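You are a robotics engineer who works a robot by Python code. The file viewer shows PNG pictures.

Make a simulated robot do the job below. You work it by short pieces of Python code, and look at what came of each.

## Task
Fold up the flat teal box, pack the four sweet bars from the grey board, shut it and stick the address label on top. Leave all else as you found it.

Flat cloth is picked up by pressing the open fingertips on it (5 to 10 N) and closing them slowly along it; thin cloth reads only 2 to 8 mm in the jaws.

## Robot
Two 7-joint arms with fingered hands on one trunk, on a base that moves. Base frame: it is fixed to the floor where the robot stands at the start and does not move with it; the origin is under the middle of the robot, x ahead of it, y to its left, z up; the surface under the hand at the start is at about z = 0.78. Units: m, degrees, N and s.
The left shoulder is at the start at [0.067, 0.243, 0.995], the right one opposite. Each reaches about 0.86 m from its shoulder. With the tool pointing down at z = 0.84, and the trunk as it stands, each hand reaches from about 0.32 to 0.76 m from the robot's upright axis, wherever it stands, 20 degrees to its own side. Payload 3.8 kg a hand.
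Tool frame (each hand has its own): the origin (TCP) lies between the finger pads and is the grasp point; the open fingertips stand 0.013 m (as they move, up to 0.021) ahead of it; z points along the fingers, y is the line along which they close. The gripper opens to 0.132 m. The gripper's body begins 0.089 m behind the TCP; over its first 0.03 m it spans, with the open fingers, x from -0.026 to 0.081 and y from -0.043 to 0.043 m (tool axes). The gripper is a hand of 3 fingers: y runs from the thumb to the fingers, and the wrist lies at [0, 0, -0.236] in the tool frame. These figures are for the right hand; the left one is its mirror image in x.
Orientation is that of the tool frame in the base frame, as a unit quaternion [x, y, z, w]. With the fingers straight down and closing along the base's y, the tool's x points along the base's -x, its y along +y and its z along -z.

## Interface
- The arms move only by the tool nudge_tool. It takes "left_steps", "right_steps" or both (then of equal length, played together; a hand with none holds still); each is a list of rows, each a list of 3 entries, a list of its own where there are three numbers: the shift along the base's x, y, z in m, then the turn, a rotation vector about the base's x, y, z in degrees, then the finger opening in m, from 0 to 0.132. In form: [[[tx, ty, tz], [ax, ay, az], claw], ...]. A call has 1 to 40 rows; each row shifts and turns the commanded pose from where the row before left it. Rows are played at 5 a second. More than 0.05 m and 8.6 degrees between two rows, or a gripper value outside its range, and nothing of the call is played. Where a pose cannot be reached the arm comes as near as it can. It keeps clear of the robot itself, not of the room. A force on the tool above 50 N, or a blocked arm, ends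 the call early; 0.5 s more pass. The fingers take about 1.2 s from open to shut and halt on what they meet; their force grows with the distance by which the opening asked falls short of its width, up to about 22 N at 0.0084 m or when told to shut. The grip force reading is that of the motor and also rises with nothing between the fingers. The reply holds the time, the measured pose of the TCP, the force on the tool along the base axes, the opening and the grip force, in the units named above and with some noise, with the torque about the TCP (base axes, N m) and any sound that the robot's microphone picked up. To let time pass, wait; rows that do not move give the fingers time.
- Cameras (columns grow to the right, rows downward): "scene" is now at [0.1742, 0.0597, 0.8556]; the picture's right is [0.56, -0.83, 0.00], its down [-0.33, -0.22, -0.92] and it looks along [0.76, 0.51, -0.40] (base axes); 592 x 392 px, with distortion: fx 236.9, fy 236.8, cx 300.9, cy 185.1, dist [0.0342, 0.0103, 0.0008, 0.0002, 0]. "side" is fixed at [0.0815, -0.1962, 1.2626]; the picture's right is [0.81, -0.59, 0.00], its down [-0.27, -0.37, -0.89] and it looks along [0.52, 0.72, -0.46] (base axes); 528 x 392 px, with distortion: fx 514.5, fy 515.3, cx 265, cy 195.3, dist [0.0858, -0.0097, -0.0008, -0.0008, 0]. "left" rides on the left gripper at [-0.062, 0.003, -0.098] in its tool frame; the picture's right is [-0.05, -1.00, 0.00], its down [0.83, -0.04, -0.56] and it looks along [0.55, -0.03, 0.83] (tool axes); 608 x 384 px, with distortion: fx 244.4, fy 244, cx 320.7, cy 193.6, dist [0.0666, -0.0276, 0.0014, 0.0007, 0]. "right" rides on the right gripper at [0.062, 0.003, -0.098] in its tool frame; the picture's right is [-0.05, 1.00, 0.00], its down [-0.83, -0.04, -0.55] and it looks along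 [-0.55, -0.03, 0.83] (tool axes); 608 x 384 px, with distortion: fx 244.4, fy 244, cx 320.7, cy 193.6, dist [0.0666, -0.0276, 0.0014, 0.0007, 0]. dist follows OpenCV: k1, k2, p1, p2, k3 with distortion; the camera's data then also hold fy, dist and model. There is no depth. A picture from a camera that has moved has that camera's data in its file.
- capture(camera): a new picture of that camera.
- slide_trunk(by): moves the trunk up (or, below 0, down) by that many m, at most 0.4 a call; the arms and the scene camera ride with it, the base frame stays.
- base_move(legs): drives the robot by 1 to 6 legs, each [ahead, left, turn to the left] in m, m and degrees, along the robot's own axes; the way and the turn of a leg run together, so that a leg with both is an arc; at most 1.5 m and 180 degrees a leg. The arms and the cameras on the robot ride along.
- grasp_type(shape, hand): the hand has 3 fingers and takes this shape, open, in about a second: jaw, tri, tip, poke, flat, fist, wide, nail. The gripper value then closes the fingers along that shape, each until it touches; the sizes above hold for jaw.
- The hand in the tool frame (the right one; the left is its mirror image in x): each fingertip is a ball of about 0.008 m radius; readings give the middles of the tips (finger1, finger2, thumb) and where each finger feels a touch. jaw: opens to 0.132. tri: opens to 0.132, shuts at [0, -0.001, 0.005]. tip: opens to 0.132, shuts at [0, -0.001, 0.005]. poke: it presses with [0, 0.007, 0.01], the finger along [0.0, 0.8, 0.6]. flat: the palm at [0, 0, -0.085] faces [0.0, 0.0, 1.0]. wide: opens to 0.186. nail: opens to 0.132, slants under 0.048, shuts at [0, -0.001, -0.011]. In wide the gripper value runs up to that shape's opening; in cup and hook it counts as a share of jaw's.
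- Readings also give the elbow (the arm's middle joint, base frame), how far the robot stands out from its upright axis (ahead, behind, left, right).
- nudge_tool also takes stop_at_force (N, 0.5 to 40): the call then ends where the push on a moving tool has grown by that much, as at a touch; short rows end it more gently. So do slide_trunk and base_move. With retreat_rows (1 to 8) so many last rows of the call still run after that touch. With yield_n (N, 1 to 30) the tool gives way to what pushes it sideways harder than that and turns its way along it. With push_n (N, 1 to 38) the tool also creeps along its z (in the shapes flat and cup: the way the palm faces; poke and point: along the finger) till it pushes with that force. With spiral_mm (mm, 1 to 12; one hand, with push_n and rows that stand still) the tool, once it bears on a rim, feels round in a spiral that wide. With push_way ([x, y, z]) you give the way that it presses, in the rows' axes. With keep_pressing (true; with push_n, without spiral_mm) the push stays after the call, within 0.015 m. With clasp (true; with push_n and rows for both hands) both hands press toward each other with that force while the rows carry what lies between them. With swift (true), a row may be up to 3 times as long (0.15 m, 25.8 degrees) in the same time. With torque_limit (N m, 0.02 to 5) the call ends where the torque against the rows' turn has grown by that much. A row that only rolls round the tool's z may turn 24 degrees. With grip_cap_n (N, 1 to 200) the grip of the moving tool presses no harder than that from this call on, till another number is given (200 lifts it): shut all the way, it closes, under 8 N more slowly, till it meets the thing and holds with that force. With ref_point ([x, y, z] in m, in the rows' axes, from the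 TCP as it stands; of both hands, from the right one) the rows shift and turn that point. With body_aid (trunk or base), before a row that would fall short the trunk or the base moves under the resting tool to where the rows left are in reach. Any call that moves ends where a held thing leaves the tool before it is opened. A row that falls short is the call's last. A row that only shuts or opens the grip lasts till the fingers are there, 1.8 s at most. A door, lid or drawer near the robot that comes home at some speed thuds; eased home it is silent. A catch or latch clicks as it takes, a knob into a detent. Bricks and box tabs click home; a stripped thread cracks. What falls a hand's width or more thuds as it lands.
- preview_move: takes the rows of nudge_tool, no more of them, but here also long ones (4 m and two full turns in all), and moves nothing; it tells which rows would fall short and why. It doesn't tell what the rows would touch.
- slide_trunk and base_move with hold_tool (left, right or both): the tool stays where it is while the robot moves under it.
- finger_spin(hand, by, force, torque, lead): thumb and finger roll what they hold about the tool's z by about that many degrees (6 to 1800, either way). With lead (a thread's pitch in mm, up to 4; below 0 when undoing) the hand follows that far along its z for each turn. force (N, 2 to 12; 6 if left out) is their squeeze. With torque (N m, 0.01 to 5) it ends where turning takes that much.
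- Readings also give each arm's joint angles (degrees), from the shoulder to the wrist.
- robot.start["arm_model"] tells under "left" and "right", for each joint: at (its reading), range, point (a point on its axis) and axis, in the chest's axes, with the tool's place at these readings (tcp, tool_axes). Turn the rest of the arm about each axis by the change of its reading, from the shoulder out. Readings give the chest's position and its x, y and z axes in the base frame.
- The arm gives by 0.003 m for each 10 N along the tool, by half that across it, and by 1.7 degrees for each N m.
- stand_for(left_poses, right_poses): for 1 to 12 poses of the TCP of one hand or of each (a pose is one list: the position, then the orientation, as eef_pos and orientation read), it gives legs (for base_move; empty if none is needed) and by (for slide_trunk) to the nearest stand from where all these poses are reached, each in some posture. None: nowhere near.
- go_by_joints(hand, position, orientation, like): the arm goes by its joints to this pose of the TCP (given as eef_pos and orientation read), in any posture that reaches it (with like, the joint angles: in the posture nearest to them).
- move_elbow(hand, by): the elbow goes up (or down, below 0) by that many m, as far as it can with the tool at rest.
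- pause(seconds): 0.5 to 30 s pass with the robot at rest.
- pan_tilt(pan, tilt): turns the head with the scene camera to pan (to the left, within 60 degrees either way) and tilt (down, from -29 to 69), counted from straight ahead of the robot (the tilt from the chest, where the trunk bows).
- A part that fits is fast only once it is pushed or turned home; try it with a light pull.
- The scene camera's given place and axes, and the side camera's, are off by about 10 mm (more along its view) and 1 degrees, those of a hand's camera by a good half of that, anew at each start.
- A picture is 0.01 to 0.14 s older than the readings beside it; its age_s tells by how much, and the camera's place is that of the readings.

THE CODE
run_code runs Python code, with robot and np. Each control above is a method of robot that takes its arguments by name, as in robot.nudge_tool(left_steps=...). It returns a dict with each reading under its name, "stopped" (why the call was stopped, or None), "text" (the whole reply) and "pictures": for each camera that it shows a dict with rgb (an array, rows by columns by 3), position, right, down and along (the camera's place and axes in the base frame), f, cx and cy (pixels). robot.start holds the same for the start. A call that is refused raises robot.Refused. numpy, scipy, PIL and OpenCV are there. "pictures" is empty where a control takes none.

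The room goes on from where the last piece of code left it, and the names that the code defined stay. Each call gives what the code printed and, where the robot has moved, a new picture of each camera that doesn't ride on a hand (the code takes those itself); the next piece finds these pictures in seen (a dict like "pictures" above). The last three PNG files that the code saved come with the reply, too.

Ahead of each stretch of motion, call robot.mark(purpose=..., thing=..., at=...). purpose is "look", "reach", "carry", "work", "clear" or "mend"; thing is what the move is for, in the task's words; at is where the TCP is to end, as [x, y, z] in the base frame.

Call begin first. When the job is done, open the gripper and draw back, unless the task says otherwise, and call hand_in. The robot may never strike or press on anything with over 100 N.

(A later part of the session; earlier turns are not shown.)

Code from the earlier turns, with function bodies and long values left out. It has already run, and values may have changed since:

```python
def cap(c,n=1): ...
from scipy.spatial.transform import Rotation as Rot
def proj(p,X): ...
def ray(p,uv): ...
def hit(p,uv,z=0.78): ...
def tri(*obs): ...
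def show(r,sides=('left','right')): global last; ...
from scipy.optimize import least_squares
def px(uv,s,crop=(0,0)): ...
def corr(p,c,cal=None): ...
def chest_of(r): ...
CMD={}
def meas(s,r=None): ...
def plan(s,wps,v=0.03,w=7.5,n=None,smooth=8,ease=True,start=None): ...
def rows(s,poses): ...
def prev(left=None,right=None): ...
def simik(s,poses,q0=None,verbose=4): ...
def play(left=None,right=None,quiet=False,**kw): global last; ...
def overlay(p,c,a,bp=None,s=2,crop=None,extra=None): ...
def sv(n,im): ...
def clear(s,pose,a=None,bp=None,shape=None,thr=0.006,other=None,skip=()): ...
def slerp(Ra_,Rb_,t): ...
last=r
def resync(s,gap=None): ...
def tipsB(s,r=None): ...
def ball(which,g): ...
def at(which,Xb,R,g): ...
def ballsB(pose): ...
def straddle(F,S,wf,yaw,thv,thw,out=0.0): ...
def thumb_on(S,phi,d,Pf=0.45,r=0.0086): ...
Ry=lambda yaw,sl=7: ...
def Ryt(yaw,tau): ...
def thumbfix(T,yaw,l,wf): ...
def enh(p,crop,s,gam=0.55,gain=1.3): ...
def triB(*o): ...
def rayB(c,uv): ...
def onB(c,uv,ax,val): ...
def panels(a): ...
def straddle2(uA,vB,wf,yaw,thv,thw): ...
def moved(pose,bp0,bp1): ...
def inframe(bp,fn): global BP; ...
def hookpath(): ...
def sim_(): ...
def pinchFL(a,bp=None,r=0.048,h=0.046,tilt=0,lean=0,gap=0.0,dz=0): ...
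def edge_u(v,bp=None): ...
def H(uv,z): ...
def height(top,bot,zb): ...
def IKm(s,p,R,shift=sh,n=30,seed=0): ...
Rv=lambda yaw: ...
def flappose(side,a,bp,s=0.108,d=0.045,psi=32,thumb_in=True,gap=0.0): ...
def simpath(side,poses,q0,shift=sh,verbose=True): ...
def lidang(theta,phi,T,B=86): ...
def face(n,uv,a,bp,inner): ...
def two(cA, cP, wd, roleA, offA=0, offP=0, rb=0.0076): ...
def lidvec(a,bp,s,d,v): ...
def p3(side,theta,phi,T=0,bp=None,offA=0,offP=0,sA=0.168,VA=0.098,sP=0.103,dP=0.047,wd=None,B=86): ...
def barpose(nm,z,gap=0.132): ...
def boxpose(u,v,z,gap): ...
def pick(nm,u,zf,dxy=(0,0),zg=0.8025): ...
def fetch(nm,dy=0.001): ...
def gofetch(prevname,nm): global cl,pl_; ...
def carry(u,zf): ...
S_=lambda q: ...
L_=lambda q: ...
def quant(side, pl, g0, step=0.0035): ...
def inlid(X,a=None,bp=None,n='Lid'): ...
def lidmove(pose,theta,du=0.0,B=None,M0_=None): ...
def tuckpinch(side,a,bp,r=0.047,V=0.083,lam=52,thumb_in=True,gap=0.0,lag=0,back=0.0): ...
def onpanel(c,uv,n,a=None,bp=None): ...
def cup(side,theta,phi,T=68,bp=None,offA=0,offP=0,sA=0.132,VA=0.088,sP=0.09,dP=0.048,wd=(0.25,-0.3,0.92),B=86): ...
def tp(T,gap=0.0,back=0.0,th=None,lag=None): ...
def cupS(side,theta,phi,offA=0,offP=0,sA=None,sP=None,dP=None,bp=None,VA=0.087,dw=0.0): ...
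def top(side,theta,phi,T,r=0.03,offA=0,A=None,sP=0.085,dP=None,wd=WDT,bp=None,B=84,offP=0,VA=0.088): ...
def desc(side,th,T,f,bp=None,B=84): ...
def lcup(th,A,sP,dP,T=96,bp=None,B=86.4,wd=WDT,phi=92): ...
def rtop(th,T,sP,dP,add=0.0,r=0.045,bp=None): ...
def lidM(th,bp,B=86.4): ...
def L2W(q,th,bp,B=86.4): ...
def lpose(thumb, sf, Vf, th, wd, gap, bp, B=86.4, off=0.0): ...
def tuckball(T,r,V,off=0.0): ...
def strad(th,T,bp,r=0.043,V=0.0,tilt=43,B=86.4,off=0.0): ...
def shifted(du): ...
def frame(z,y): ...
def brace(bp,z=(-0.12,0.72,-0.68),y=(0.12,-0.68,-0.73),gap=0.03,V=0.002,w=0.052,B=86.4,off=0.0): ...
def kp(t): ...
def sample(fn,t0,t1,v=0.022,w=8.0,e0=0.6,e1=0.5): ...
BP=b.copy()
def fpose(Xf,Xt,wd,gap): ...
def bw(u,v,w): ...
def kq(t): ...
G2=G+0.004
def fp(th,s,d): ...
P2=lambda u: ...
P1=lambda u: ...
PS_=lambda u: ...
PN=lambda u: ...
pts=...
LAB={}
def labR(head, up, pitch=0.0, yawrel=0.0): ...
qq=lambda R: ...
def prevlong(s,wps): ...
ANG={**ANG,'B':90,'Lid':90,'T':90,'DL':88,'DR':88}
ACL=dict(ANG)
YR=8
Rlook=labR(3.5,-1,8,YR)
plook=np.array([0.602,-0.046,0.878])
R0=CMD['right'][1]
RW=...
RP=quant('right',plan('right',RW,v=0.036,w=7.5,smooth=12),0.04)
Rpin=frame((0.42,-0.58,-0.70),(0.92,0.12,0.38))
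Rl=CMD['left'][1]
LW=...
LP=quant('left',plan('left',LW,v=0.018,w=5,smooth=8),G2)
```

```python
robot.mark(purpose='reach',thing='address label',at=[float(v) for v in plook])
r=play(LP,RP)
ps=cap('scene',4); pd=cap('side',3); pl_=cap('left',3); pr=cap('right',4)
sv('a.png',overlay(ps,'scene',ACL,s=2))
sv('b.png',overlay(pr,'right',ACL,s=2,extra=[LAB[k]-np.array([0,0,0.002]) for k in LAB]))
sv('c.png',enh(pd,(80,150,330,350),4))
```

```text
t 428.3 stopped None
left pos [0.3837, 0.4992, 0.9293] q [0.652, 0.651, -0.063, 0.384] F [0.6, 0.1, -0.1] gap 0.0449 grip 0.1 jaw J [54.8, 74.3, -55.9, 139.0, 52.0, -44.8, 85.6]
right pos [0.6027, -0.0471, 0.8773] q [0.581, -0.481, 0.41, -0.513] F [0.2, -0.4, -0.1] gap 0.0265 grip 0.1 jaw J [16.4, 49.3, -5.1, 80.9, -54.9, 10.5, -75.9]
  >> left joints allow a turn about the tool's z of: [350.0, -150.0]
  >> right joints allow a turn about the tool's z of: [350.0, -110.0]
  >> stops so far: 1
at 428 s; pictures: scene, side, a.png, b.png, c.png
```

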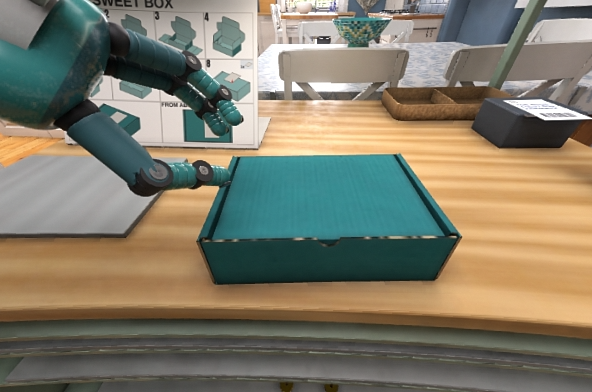

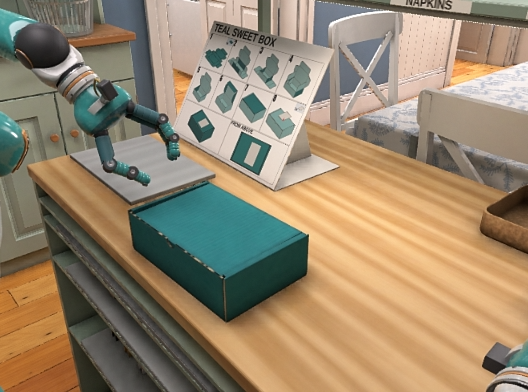

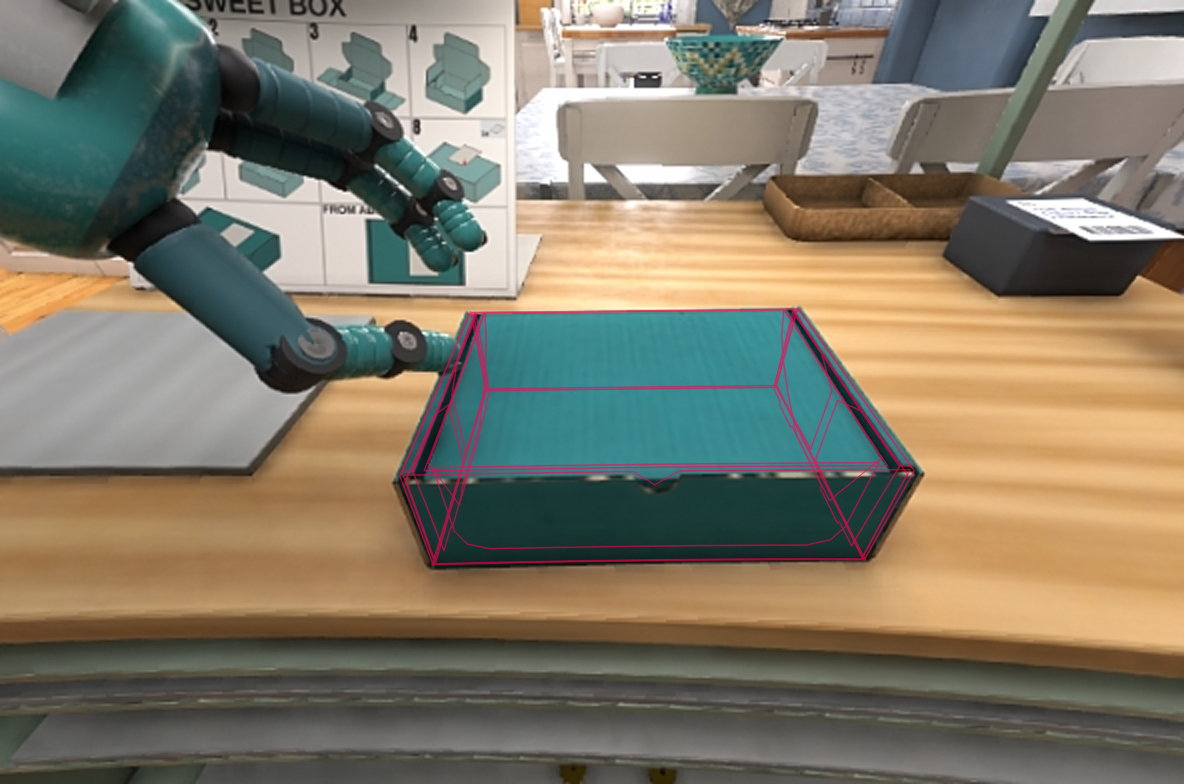

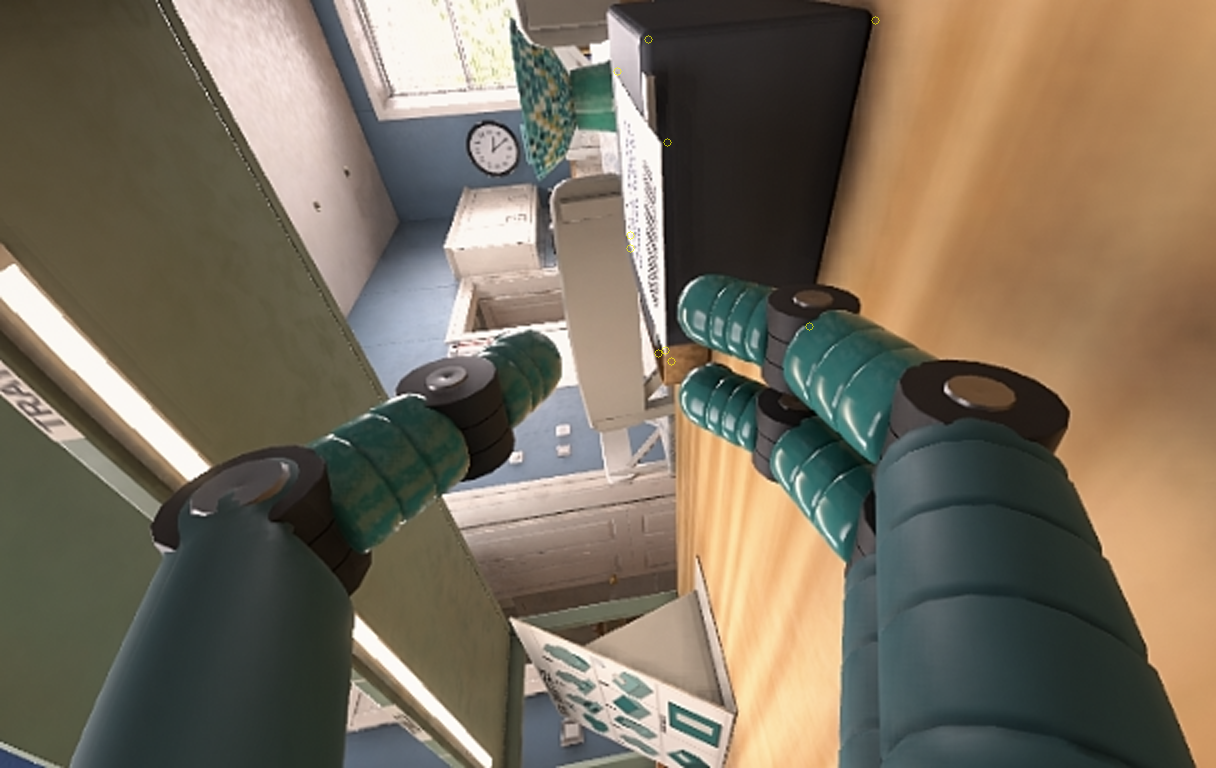

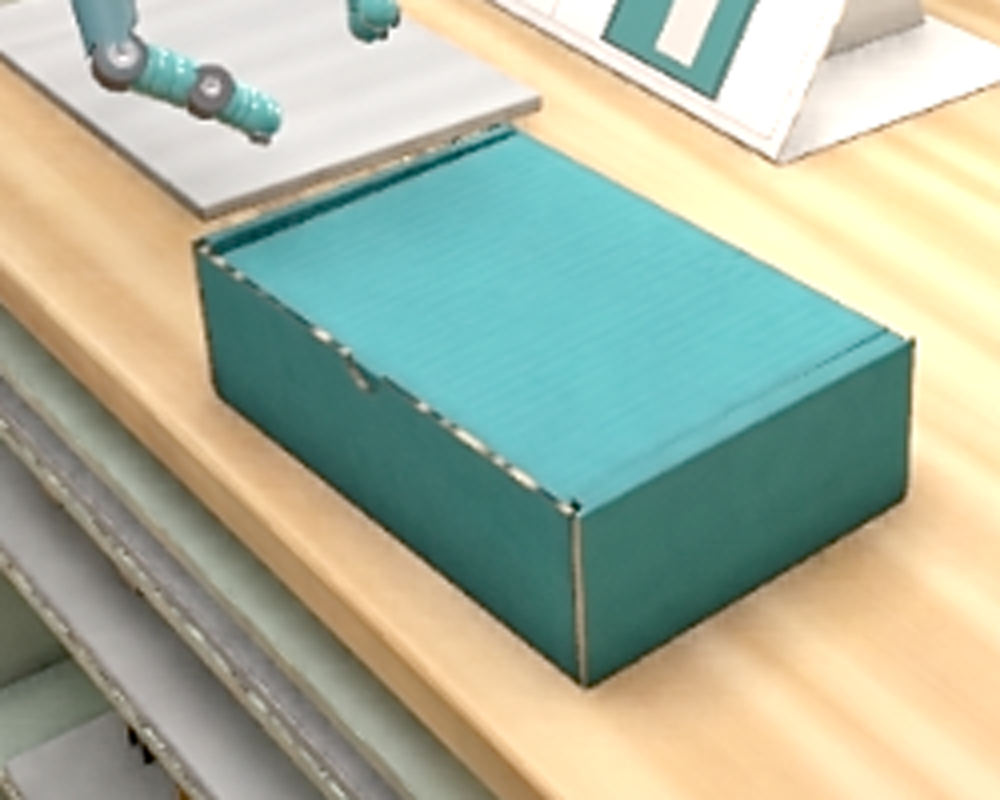

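```python
im=enh(pr,(285,0,365,200),7,gam=0.7,gain=1.2)
sv('a.png',np.ascontiguousarray(np.rot90(im,-1)))
sv('b.png',im)
print(corr(pr,'right')['position'])
```

```text
[ 0.5203 -0.1224  0.8795]
at 428 s; pictures: a.png, b.png
```

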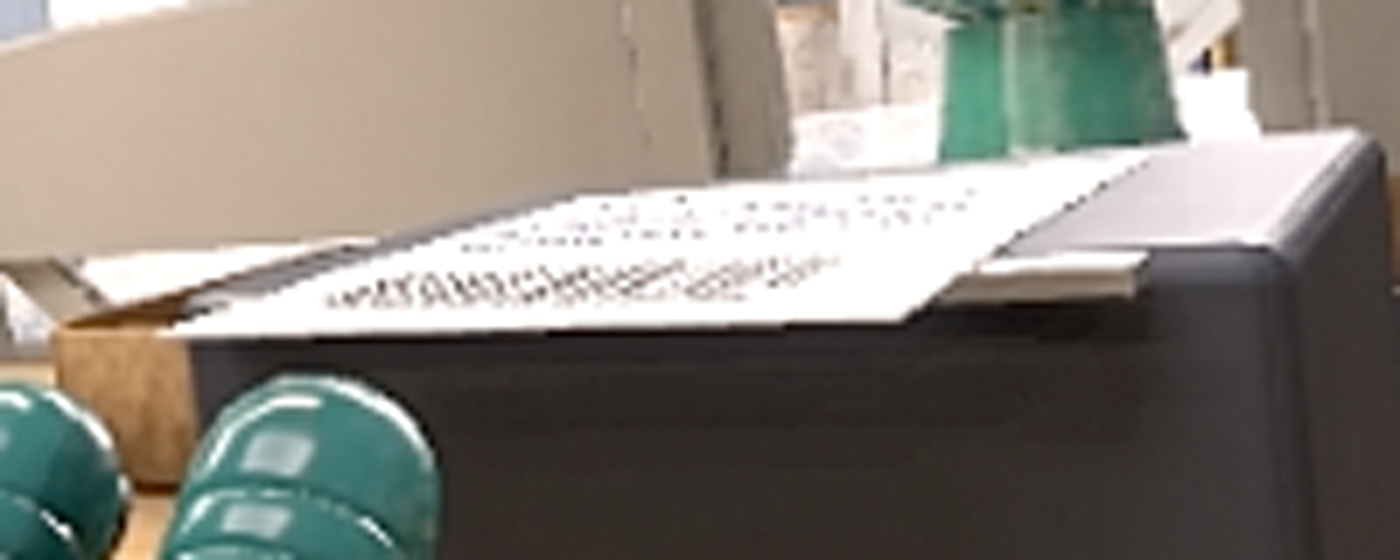

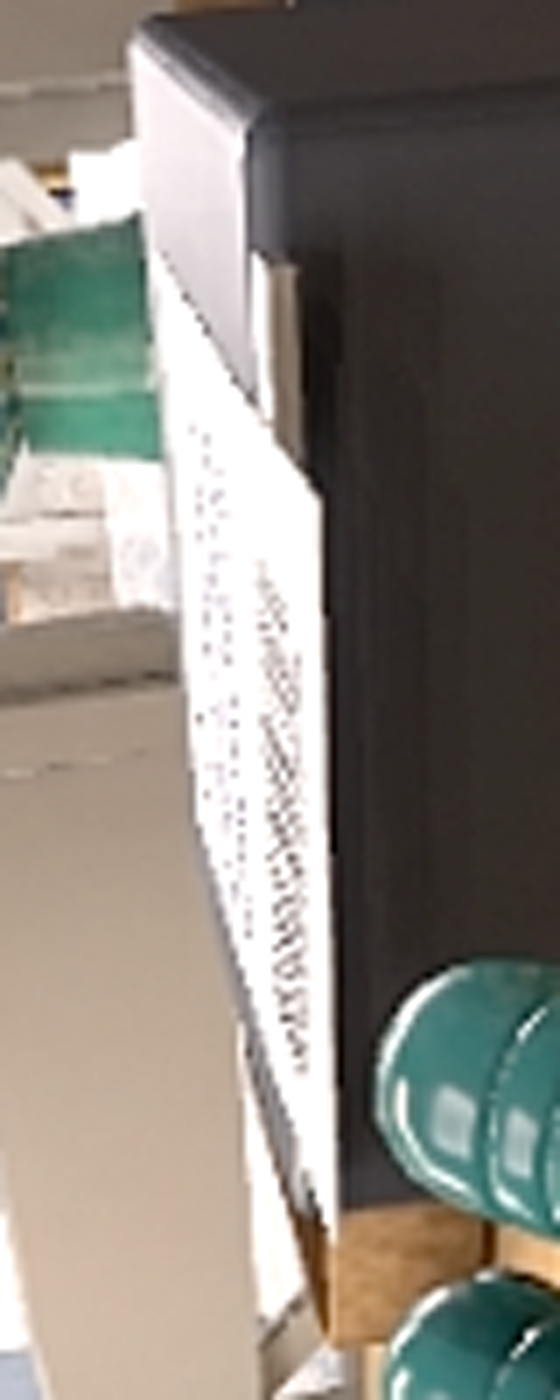

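```python
qr=corr(pr,'right'); PR_=lambda u:(qr,px(u,7,(285,0)))
ex={'lab near R':(320,497),'lab near L':(336,1245),'lab far R':(156,250),'lab far L':(198,820)}
for k,u in ex.items():
    print(k,tri(PR_(u),*pts[k]), 'reproj of old',((proj(qr,LAB[k][None])[0]-[285,0]+0.5)*7-0.5).round(0),u)
print('bar R front',tri(PR_((270,265)),P2((662,540))))
# rigid fit of the label as a flat rectangle
def labcorn(x): 
    e1=np.array([np.cos(x[3]),np.sin(x[3]),0]); e2=np.array([-e1[1],e1[0],0]); o=np.array(x[:3])
    return {'lab near R':o-e2*x[4]/2,'lab near L':o+e2*x[4]/2,'lab far R':o-e2*x[4]/2+e1*x[5],'lab far L':o+e2*x[4]/2+e1*x[5]}
def f(x):
    C=labcorn(x); out=[]
    for k,u in ex.items():
        out+=list((proj(qr,C[k][None])[0]-PR_(u)[1])*1.0)
        for q,uv in pts[k]: out+=list((proj(q,C[k][None])[0]-uv)*0.8)
    return np.array(out)
s_=least_squares(f,[0.662,-0.034,0.855,0.06,0.076,0.116],x_scale=0.01); print(s_.x.round(4),np.degrees(s_.x[3]),np.abs(s_.fun).max())
def f1(x):
    C=labcorn(np.r_[x,0.0762,0.116]); return np.concatenate([proj(qr,C[k][None])[0]-PR_(u)[1] for k,u in ex.items()])
s1=least_squares(f1,s_.x[:4],x_scale=0.01); print('hand camera only',s1.x.round(4),np.degrees(s1.x[3]),s1.fun.round(1))
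for z in (s1.x[2]-0.0005,):
    print('bar',[hit(qr,px(u,7,(285,0)),z)[0].round(4) for u in ((270,265),(253,255),(276,425))])
```

```text
lab near R (array([ 0.6659, -0.0726,  0.8549]), [0.0003, 0.0005, 0.0013, 0.0008]) reproj of old [315. 503.] (320, 497)
lab near L (array([0.6608, 0.004 , 0.8548]), [0.0009, 0.0006, 0.0014, 0.0024]) reproj of old [ 337. 1267.] (336, 1245)
lab far R (array([ 0.7797, -0.0651,  0.8567]), [0.0006, 0.0009, 0.0007, 0.0007]) reproj of old [150. 252.] (156, 250)
lab far L (array([0.7753, 0.0111, 0.8564]), [0.0003, 0.0009, 0.0008, 0.0006]) reproj of old [200. 825.] (198, 820)
bar R front (array([ 0.6919, -0.0824,  0.854 ]), [0.0003, 0.0003])
[ 0.663  -0.0348  0.8554  0.0662  0.0761  0.1152] 3.790608697156422 1.2589726776374848
hand camera only [ 0.6638 -0.0345  0.8551  0.069 ] 3.9528219941643923 [-1.  -0.1 -0.2  0.3  0.9 -0.1  1.1 -0.3]
bar [array([ 0.6897, -0.0832,  0.8546]), array([ 0.7   , -0.0817,  0.8546]), array([ 0.6891, -0.0711,  0.8546])]
at 428 s; pictures: none, as the robot has not moved
```

```python
LE0=np.array([0.6635,-0.0346,0.8551]); LH=3.9; e1=np.array([np.cos(np.radians(LH)),np.sin(np.radians(LH)),0])
Rp=labR(LH,-1,0,YR); pg=LE0+e1*0.0105-Rp[:,2]*0.0047+np.array([0,0,0.0006])
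RP=plan('right',[[pg-Rp[:,2]*0.034+np.array([0,0,0.002]),Rp,0.028],[pg-Rp[:,2]*0.012,Rp,0.022],[pg,Rp,0.016]],v=0.016,w=4,smooth=5)
RP=quant('right',RP,0.028); RP[-1]=[pg,Rp,RP[-1][2]]
for p in RP: print(p[0].round(4),round(p[2],4),clear('right',p,None,thr=0.012))
robot.mark(purpose='reach',thing='address label',at=[float(v) for v in pg])
r=play(None,RP+[[pg,Rp,0.0]]*2,grip_cap_n=12)
pr=cap('right',3); ps=cap('scene',4)
sv('a.png',np.ascontiguousarray(np.rot90(enh(pr,(230,0,410,300),4,gam=0.7,gain=1.2),-1))); sv('b.png',enh(ps,(462,70,592,165),8,gam=0.7,gain=1.15))
print(last['right_fingertips'],last['right_touch'] if 'right_touch' in last else '')
```

```text
[ 0.6086 -0.0452  0.8741] 0.028 []
[ 0.6204 -0.0438  0.8671] 0.028 []
[ 0.6336 -0.0421  0.8595] 0.028 []
[ 0.6484 -0.0393  0.8583] 0.028 []
[ 0.6619 -0.0364  0.8557] 0.0199 []
[ 0.6694 -0.0349  0.8557] 0.016 []
t 431.8 stopped None
right pos [0.6704, -0.0343, 0.855] q [0.552, -0.443, 0.445, -0.549] F [2.8, 0.2, 0.2] gap 0.0003 grip 11.8 jaw J [32.2, 30.1, 11.9, 54.4, -53.5, 29.7, -104.7]
  >> left_mean force: [0.27, -0.08, 0.18]
  >> right_mean force: [0.69, 0.25, 0.19]
  >> right_touch: [[0.0122, -0.0004, 0.0046], [-0.0115, -0.0004, 0.0045], [0.0004, 0.0007, 0.0035]]
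  >> right joints allow a turn about the tool's z of: [340.0, -70.0]
  >> stops so far: 1
[[0.0121, 0.0057, 0.0048], [-0.0123, 0.0064, 0.0053], [-0.0005, -0.0073, 0.0035]] [[0.0122, -0.0004, 0.0046], [-0.0115, -0.0004, 0.0045], [0.0004, 0.0007, 0.0035]]
at 432 s; pictures: scene, side, a.png, b.png
```

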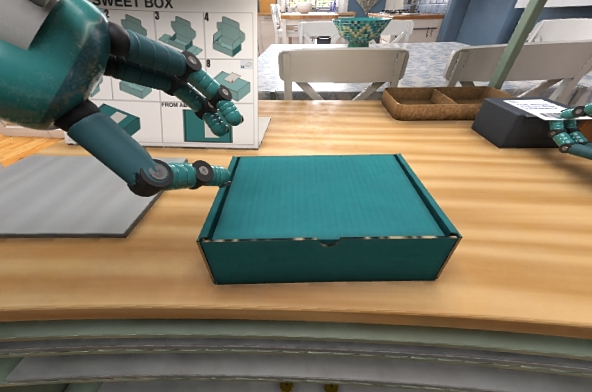

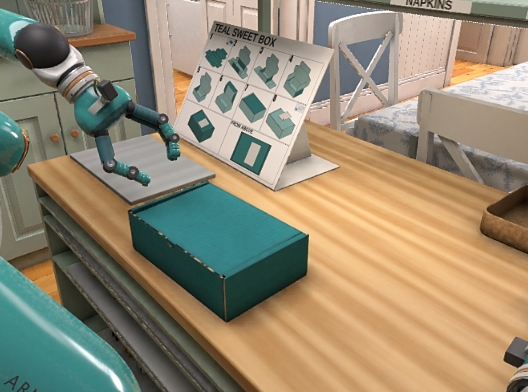

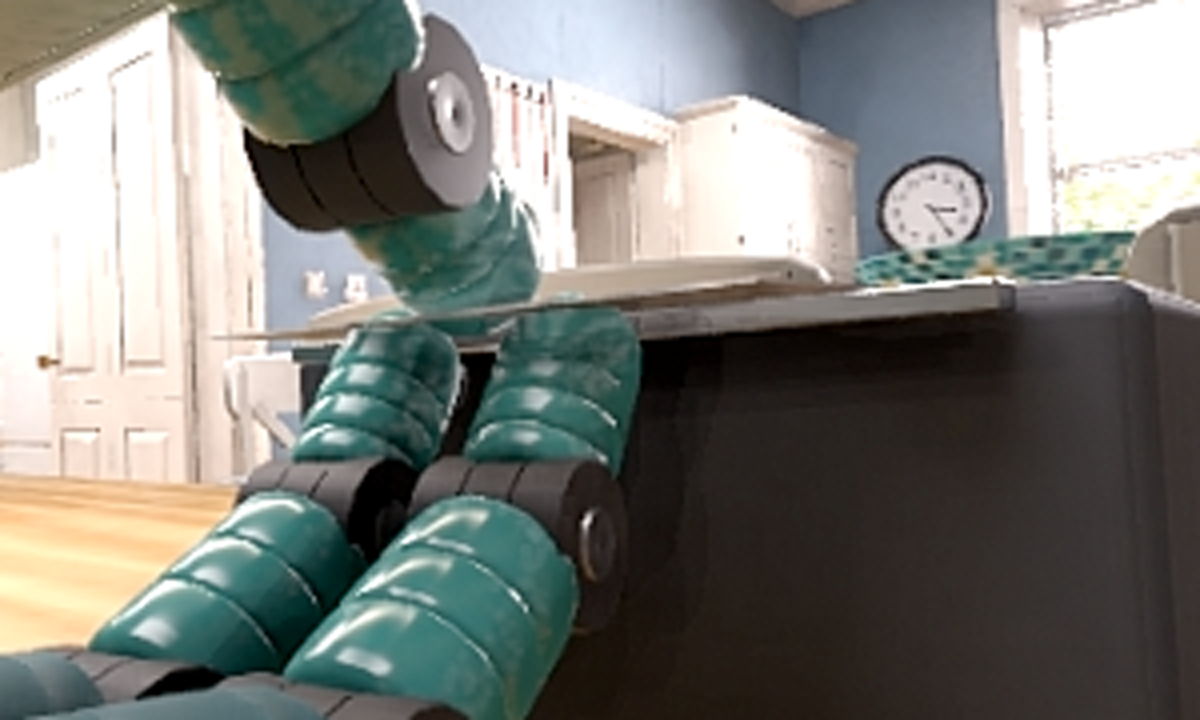

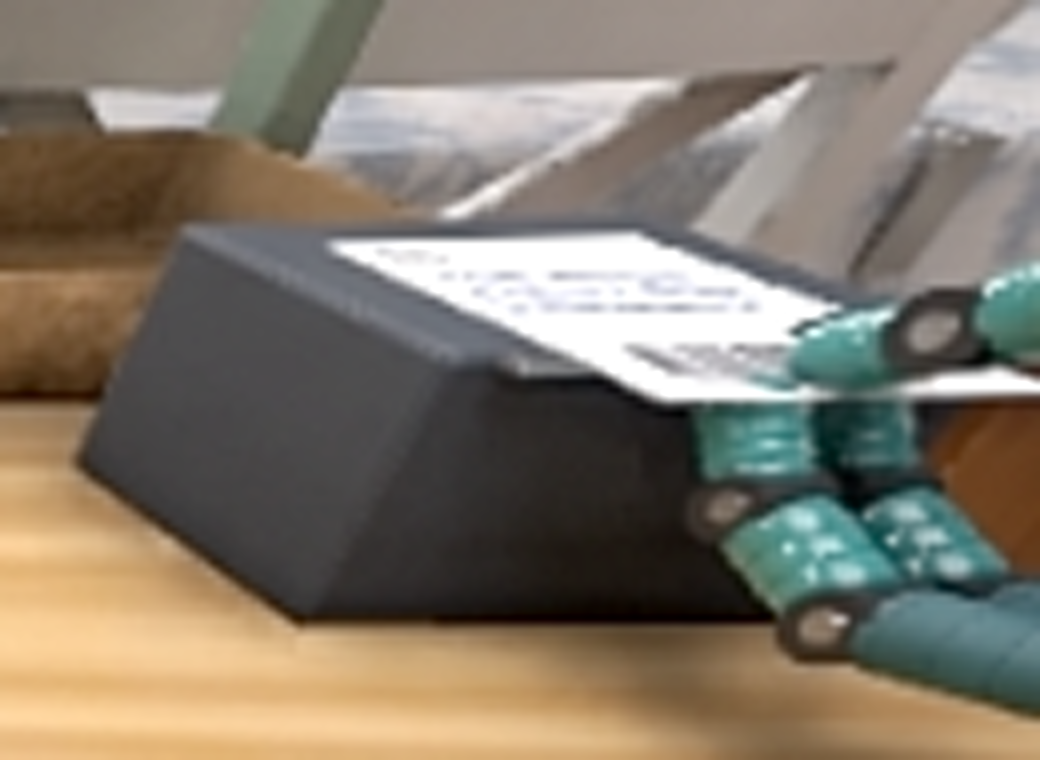

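```python
RP=[[pg-e1*d+np.array([0,0,h]),Rp,0.0] for d,h in ((0.003,0.0008),(0.008,0.002),(0.013,0.004),(0.018,0.007),(0.022,0.010),(0.026,0.014))]
robot.mark(purpose='carry',thing='address label',at=[float(v) for v in RP[-1][0]])
r=play(None,RP,stop_at_force=8)
if r['stopped']: resync('right',0.0)
pr=cap('right',3); ps=cap('scene',4)
sv('a.png',np.ascontiguousarray(np.rot90(enh(pr,(230,0,410,300),4,gam=0.7,gain=1.2),-1))); sv('b.png',enh(ps,(462,70,592,165),8,gam=0.7,gain=1.15))
print(last['right_fingertips'],last['right_touch'] if 'right_touch' in last else '')
```

```text
t 433.5 stopped None
right pos [0.6431, -0.0372, 0.8698] q [0.552, -0.443, 0.446, -0.548] F [0.5, 0.1, 0.0] gap 0.0003 grip 11.9 jaw J [25.5, 32.8, 9.3, 65.5, -54.3, 25.2, -97.7]
  >> right_touch: [[0.0114, 0.0, 0.0041], [-0.0115, -0.0003, 0.0033], [0.0003, -0.0001, 0.0042]]
  >> right joints allow a turn about the tool's z of: [350.0, -80.0]
  >> stops so far: 1
[[0.0121, 0.0057, 0.0048], [-0.0123, 0.0064, 0.0053], [-0.0005, -0.0073, 0.0035]] [[0.0114, 0.0, 0.0041], [-0.0115, -0.0003, 0.0033], [0.0003, -0.0001, 0.0042]]
at 434 s; pictures: scene, side, a.png, b.png
```

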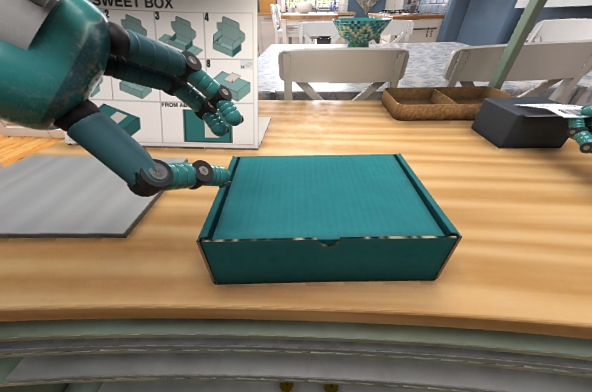

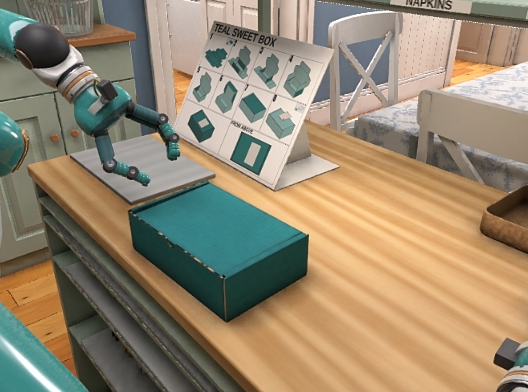

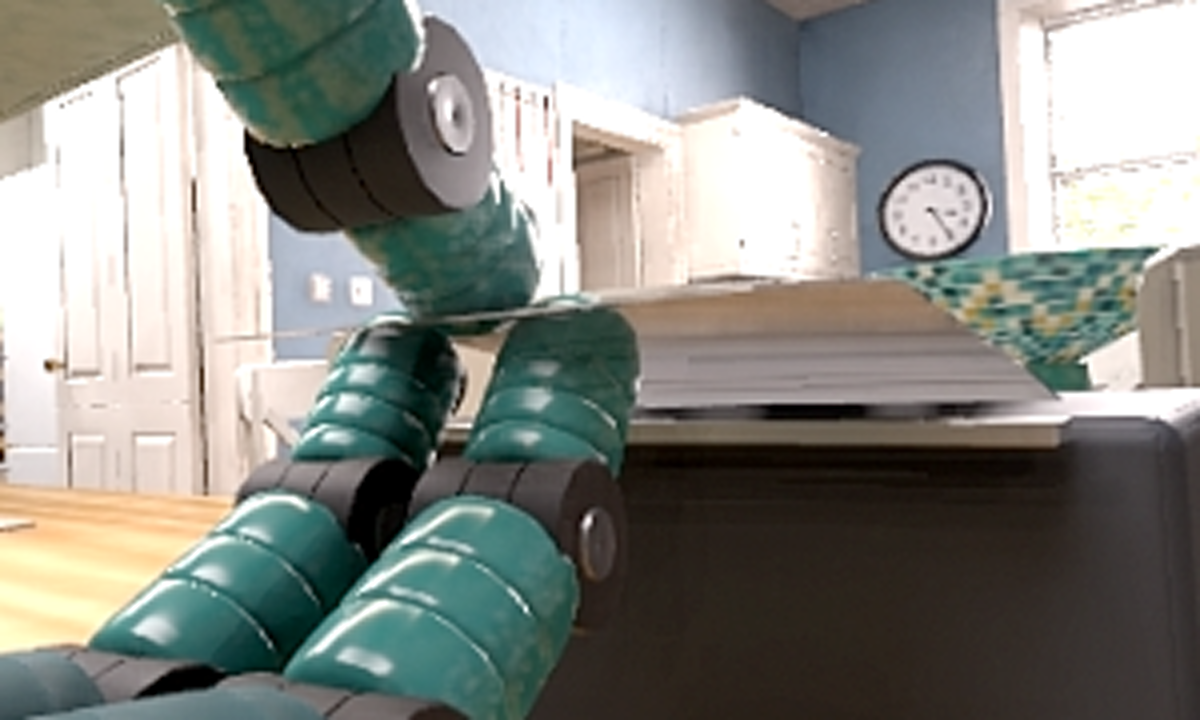

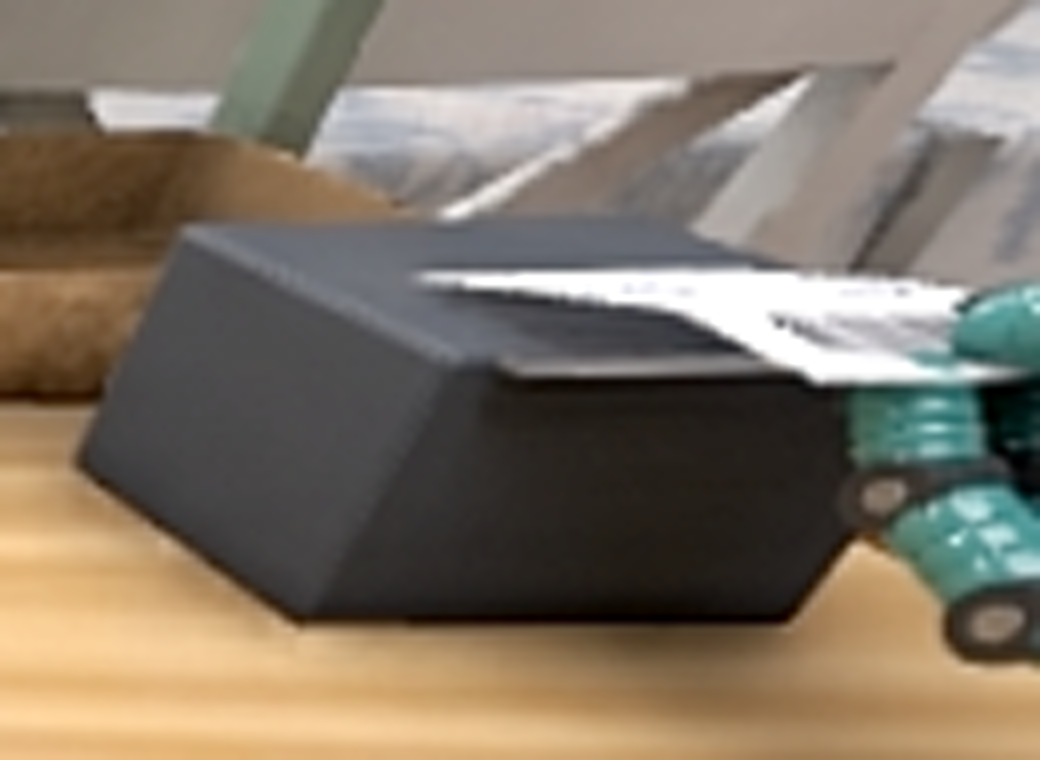

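```python
Rm=labR(5,-1,0,YR)
W_=[[np.array([0.622,-0.034,0.905]),Rp,0.0],[np.array([0.585,0.02,0.945]),slerp(Rp,Rm,0.4),0.0],[np.array([0.53,0.21,0.955]),Rm,0.0]]
RP=plan('right',W_,v=0.03,w=5,smooth=14)
simik('right',RP,verbose=3); r=prev(None,RP)
if r['text'].startswith('every row'):
    robot.mark(purpose='carry',thing='address label',at=[float(v) for v in RP[-1][0]])
    r=play(None,RP)
    pr=cap('right',3); ps=cap('scene',4); pd=cap('side',3); pl_=cap('left',3)
    sv('a.png',np.ascontiguousarray(np.rot90(enh(pr,(230,0,480,300),4,gam=0.7,gain=1.2),-1))); sv('b.png',enh(ps,(400,20,592,200),5,gam=0.7,gain=1.15)); sv('c.png',enh(pd,(280,120,480,320),5,gam=0.8,gain=1.15))
```

```text
r 0 [ 0.636 -0.036  0.882] [ 23.  35.   7.  70. -55.  22. -94.] 0.0 0.0 elb [ 0.11 -0.02  0.91] wr [ 0.4  -0.08  0.88]
r 3 [0.594 0.008 0.936] [ 14.  49.  -7.  94. -56.   1. -75.] 0.0 0.0 elb [ 0.07 -0.08  0.95] wr [ 0.36 -0.04  0.94]
r 6 [0.565 0.088 0.949] [ 17.  59. -24. 109. -48. -22. -76.] 0.0 0.0 elb [ 0.08 -0.11  0.99] wr [0.33 0.04 0.95]
r 9 [0.541 0.171 0.953] [ 22.  56. -35. 118. -42. -36. -88.] 0.0 0.0 elb [ 0.1  -0.09  0.98] wr [0.31 0.12 0.95]
r 11 [0.53  0.21  0.955] [ 25.  52. -39. 121. -41. -42. -93.] 0.0 0.0 elb [ 0.11 -0.08  0.97] wr [0.3  0.16 0.95]
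PREVIEW: every row is in reach
right fingertips at the last pose, as now bent (base frame): [[0.537, 0.199, 0.949], [0.532, 0.223, 0.949], [0.533, 0.211, 0.962]]
t 436.3 stopped None
right pos [0.5301, 0.2096, 0.9545] q [0.554, -0.437, 0.442, -0.553] F [-0.2, -0.5, 0.5] gap 0.0003 grip 11.8 jaw J [23.4, 51.6, -37.6, 121.4, -40.6, -41.0, -94.1]
  >> right_touch: [[0.0123, -0.0002, 0.0037], [-0.012, 0.0003, 0.0042], [0.0008, -0.001, 0.0038]]
  >> right joints allow a turn about the tool's z of: [220.0, -140.0]
  >> stops so far: 1
at 436 s; pictures: scene, side, a.png, b.png, c.png
```

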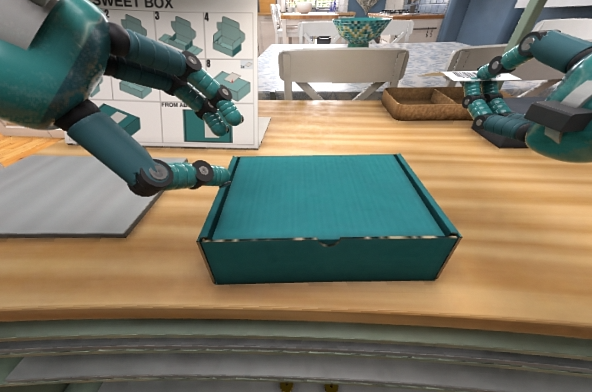

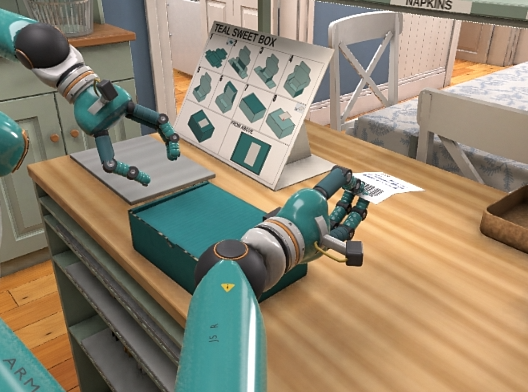

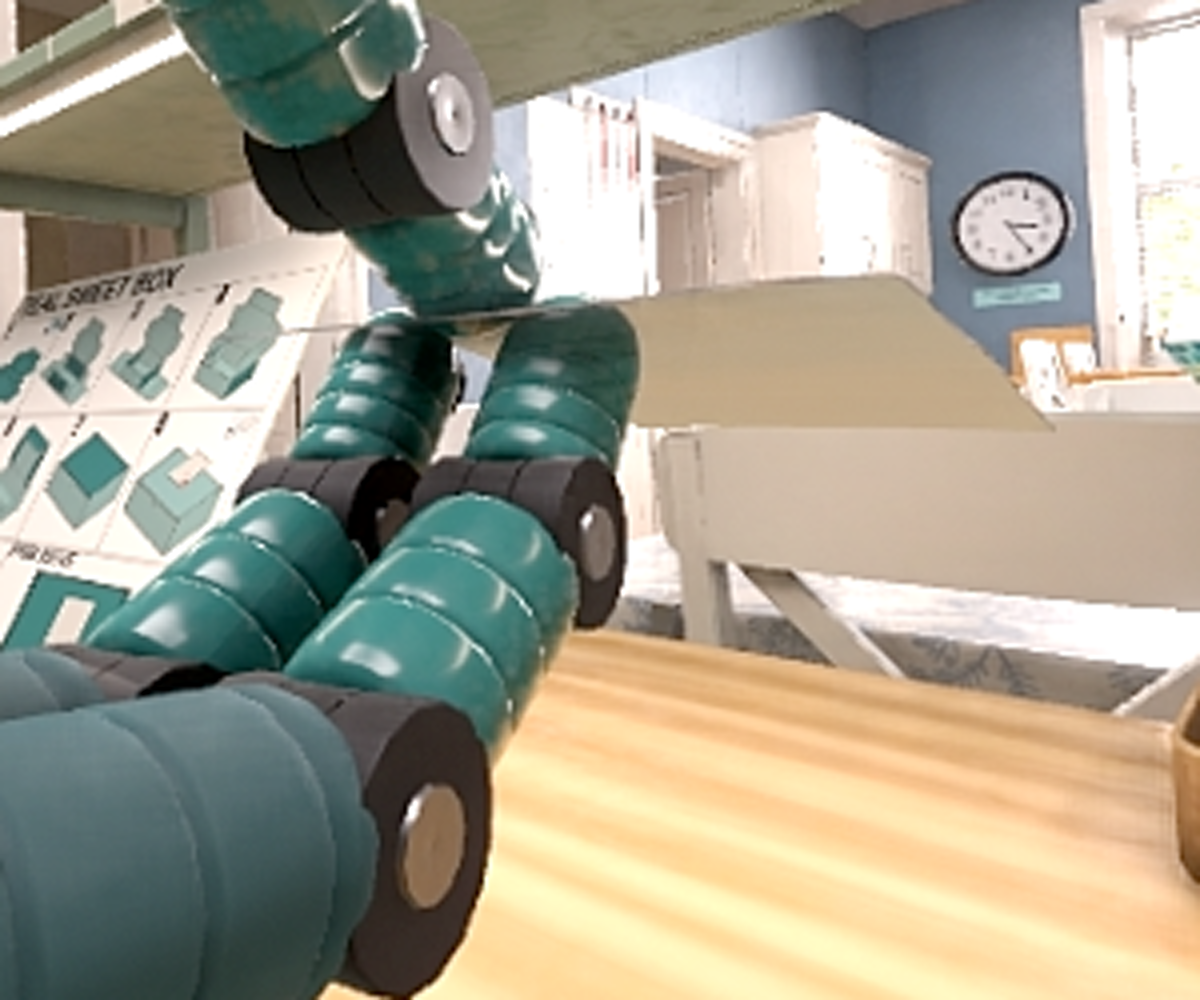

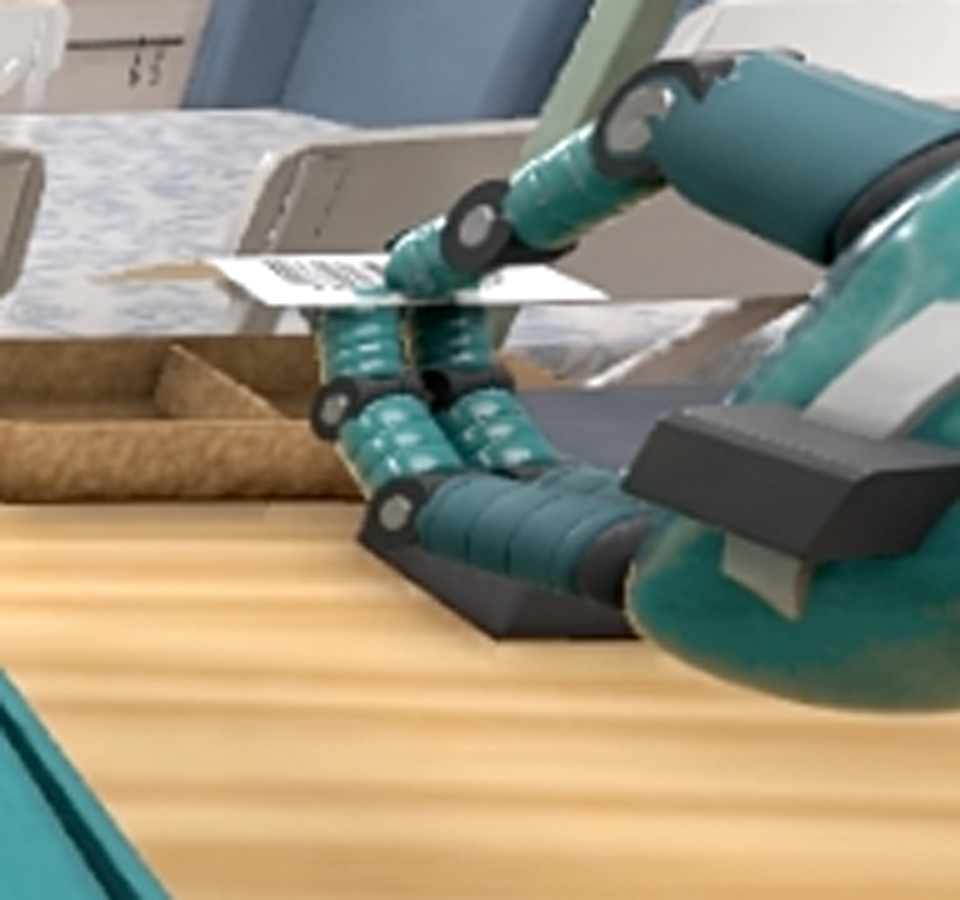

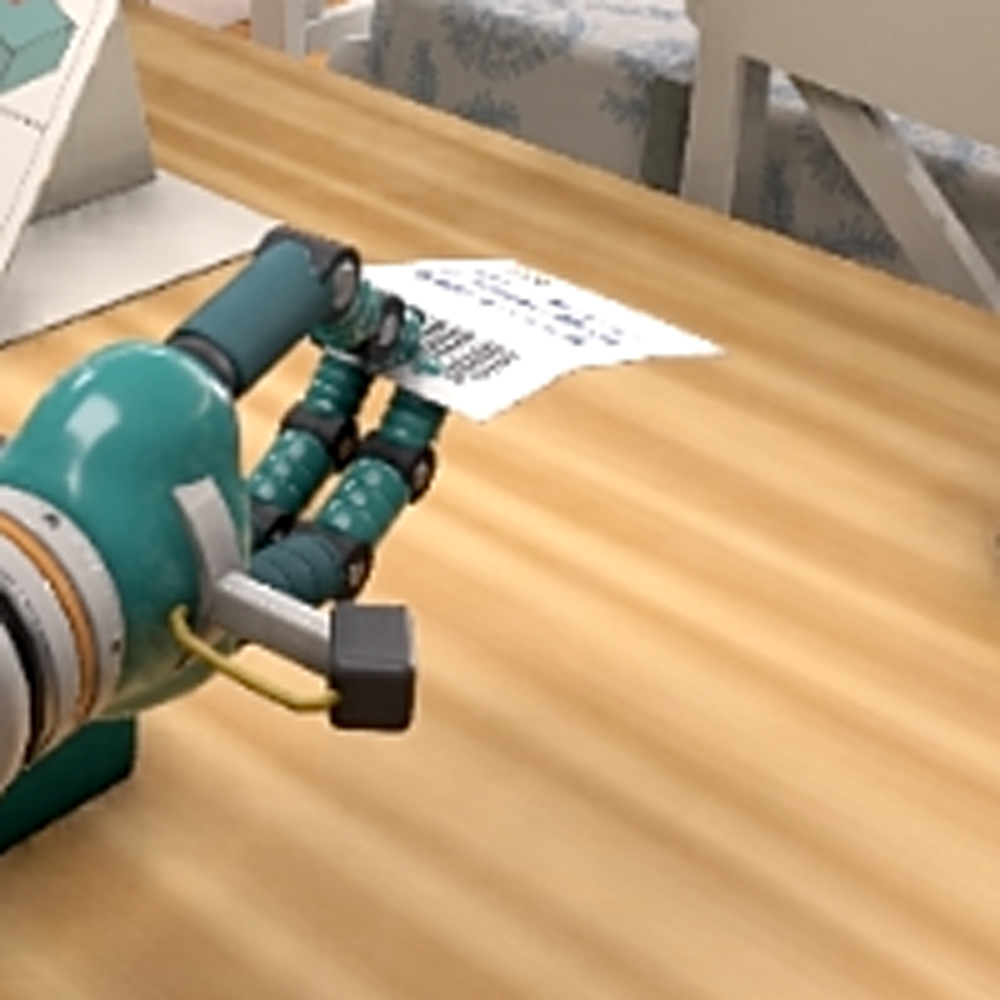

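```python
qr=corr(pr,'right'); qs=corr(ps,'scene'); qd=corr(pd,'side')
def RR(u): return (qr,px((u[1],1199-u[0]),4,(230,0)))   # picture was turned clockwise
SS=lambda u:(qs,px(u,5,(400,20))); DD=lambda u:(qd,px(u,5,(280,120)))
pT,RT=meas('right')[:2]
def labpts(x):
    # x: edge offset along, across, up, yaw, pitch0, bend1, bend2 ; label frame as planned on the hand
    Rl=RT@Rp.T@Rot.from_euler('Z',LH,degrees=True).as_matrix(); Rl=Rl@Rot.from_euler('ZY',[x[3],x[4]],degrees=True).as_matrix()
    o=pT+Rl@np.array(x[:3]); seg=0.1155/3; out=[o]; ang=0
    for bnd in (0,x[5],x[6]):
        ang+=bnd; out.append(out[-1]+Rl@np.array([np.cos(np.radians(ang)),0,-np.sin(np.radians(ang))])*seg)
    return np.array(out),Rl[:,1]*0.038
OB=[(3,-1,RR((1056,430))),(1,-1,RR((897,275))),(0,1,SS((270,303))),(0,-1,SS((610,298))),(3,1,SS((98,278))),(1,1,SS((208,260))),(0,-1,DD((481,420))),(3,-1,DD((724,351))),(3,1,DD((508,260))),(1,-1,DD((577,368)))]
def f(x):
    C,hw=labpts(x); return np.concatenate([(proj(q,(C[i]+sg*hw)[None])[0]-uv)*(0.4 if q is qd else 1) for i,sg,(q,uv) in OB])
s_=least_squares(f,[-0.006,0,0,0,0,14,4],x_scale=[0.002]*3+[1]*4); print(s_.x.round(4),np.linalg.norm(s_.fun.reshape(-1,2),axis=1).round(1))
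LX=s_.x; C,hw=labpts(LX); print((C-pT).round(4),hw)
```

```text
[-0.0074  0.0002  0.0013 -2.2365 -2.1368 -6.7302 51.051 ] [1.1 0.4 0.6 0.5 1.9 1.2 0.1 0.8 0.7 0.2]
[[-0.0075 -0.0001  0.001 ]
 [ 0.031   0.0018  0.0026]
 [ 0.0689  0.0037  0.0087]
 [ 0.0975  0.005  -0.017 ]] [-0.0019  0.038  -0.0002]
at 436 s; pictures: none, as the robot has not moved
```

```python
Rl0=RT@Rp.T@Rot.from_euler('Z',LH,degrees=True).as_matrix()
for k,o in {'kink R':[RR((897,275)),DD((577,368))],'far R':[RR((1056,430)),DD((724,351))],'far L':[SS((98,278)),DD((508,260))],'near R':[SS((610,298)),DD((481,420))],'kink L':[SS((208,260)),DD((366,265))]}.items():
    X,res=tri(*o); print(k,((X-pT)@Rl0).round(4),res)
# rays cut with the label's side planes
def onside(o,sg):
    q,uv=o; d=ray(q,uv)[0]; n=Rl0[:,1]; t=((pT+n*sg*0.038-q['position'])@n)/(d@n); return ((q['position']+d*t-pT)@Rl0).round(4)
print('R side, side cam',[onside(DD(u),-1) for u in ((481,420),(577,368),(650,356),(724,351))])
print('L side, scene cam',[onside(SS(u),1) for u in ((270,303),(208,260),(160,264),(98,278))])
print('R side, hand cam',[onside(RR(u),-1) for u in ((897,275),(975,350),(1056,430))])
```

```text
kink R [ 0.0292 -0.0388  0.0025] [0.0003, 0.0003]
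far R [ 0.0988 -0.0398 -0.0174] [0.0014, 0.0014]
far L [ 0.0986  0.0343 -0.0145] [0.0003, 0.0003]
near R [-0.0087 -0.0375  0.0006] [0.0001, 0.0001]
kink L [0.0341 0.0357 0.0038] [0.0005, 0.0005]
R side, side cam [array([-0.0094, -0.038 ,  0.0012]), array([ 0.0298, -0.038 ,  0.0021]), array([ 0.0633, -0.038 , -0.0061]), array([ 0.1001, -0.038 , -0.0174])]
L side, scene cam [array([-0.005 ,  0.038 ,  0.0015]), array([0.0294, 0.038 , 0.0042]), array([ 0.054 ,  0.038 , -0.0016]), array([ 0.0902,  0.038 , -0.0129])]
R side, hand cam [array([ 0.0328, -0.038 ,  0.0026]), array([ 0.0651, -0.038 , -0.0056]), array([ 0.1168, -0.038 , -0.0192])]
at 436 s; pictures: none, as the robot has not moved
```

```python
robot.mark(purpose='carry',thing='address label',at=[float(v) for v in CMD['right'][0]+np.array([-0.12,0,0])])
r=robot.base_move(legs=[[-0.12,0,0]]); show(r); print([l for l in r['text'].split('\n') if l.startswith('robot x')])
resync('left',0.045); resync('right',0.0)
for s in ('left','right'): print(s,(CMD[s][0]-meas(s)[0]).round(4))
ps=cap('scene',4); pd=cap('side',3); pl_=cap('left',3); pr=cap('right',3)
sv('a.png',overlay(ps,'scene',ACL,s=2)); sv('b.png',enh(ps,(190,110,450,270),4.5)); sv('c.png',overlay(pl_,'left',ACL,s=2))
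```

```text
t 438.1 stopped None
left pos [0.2652, 0.4986, 0.9295] q [0.65, 0.652, -0.065, 0.385] F [0.1, 0.0, 0.3] gap 0.0449 grip 0.0 jaw J [54.8, 74.3, -55.9, 139.0, 51.9, -44.8, 85.6]
right pos [0.4115, 0.2094, 0.9554] q [0.555, -0.437, 0.441, -0.554] F [-0.5, 0.3, -0.3] gap 0.0003 grip 11.8 jaw J [23.3, 51.7, -37.6, 121.3, -40.6, -40.9, -94.0]
  >> right_touch: [[0.0118, 0.0002, 0.005], [-0.0122, -0.0006, 0.0042], [0.0, -0.0003, 0.0043]]
  >> stops so far: 1
['robot x, y, heading: [-0.1276, 0.4022, 0.3]']
left [-0.0005  0.0001  0.0003]
right [-0.0008  0.     -0.0002]
at 438 s; pictures: scene, side, a.png, b.png, c.png
```

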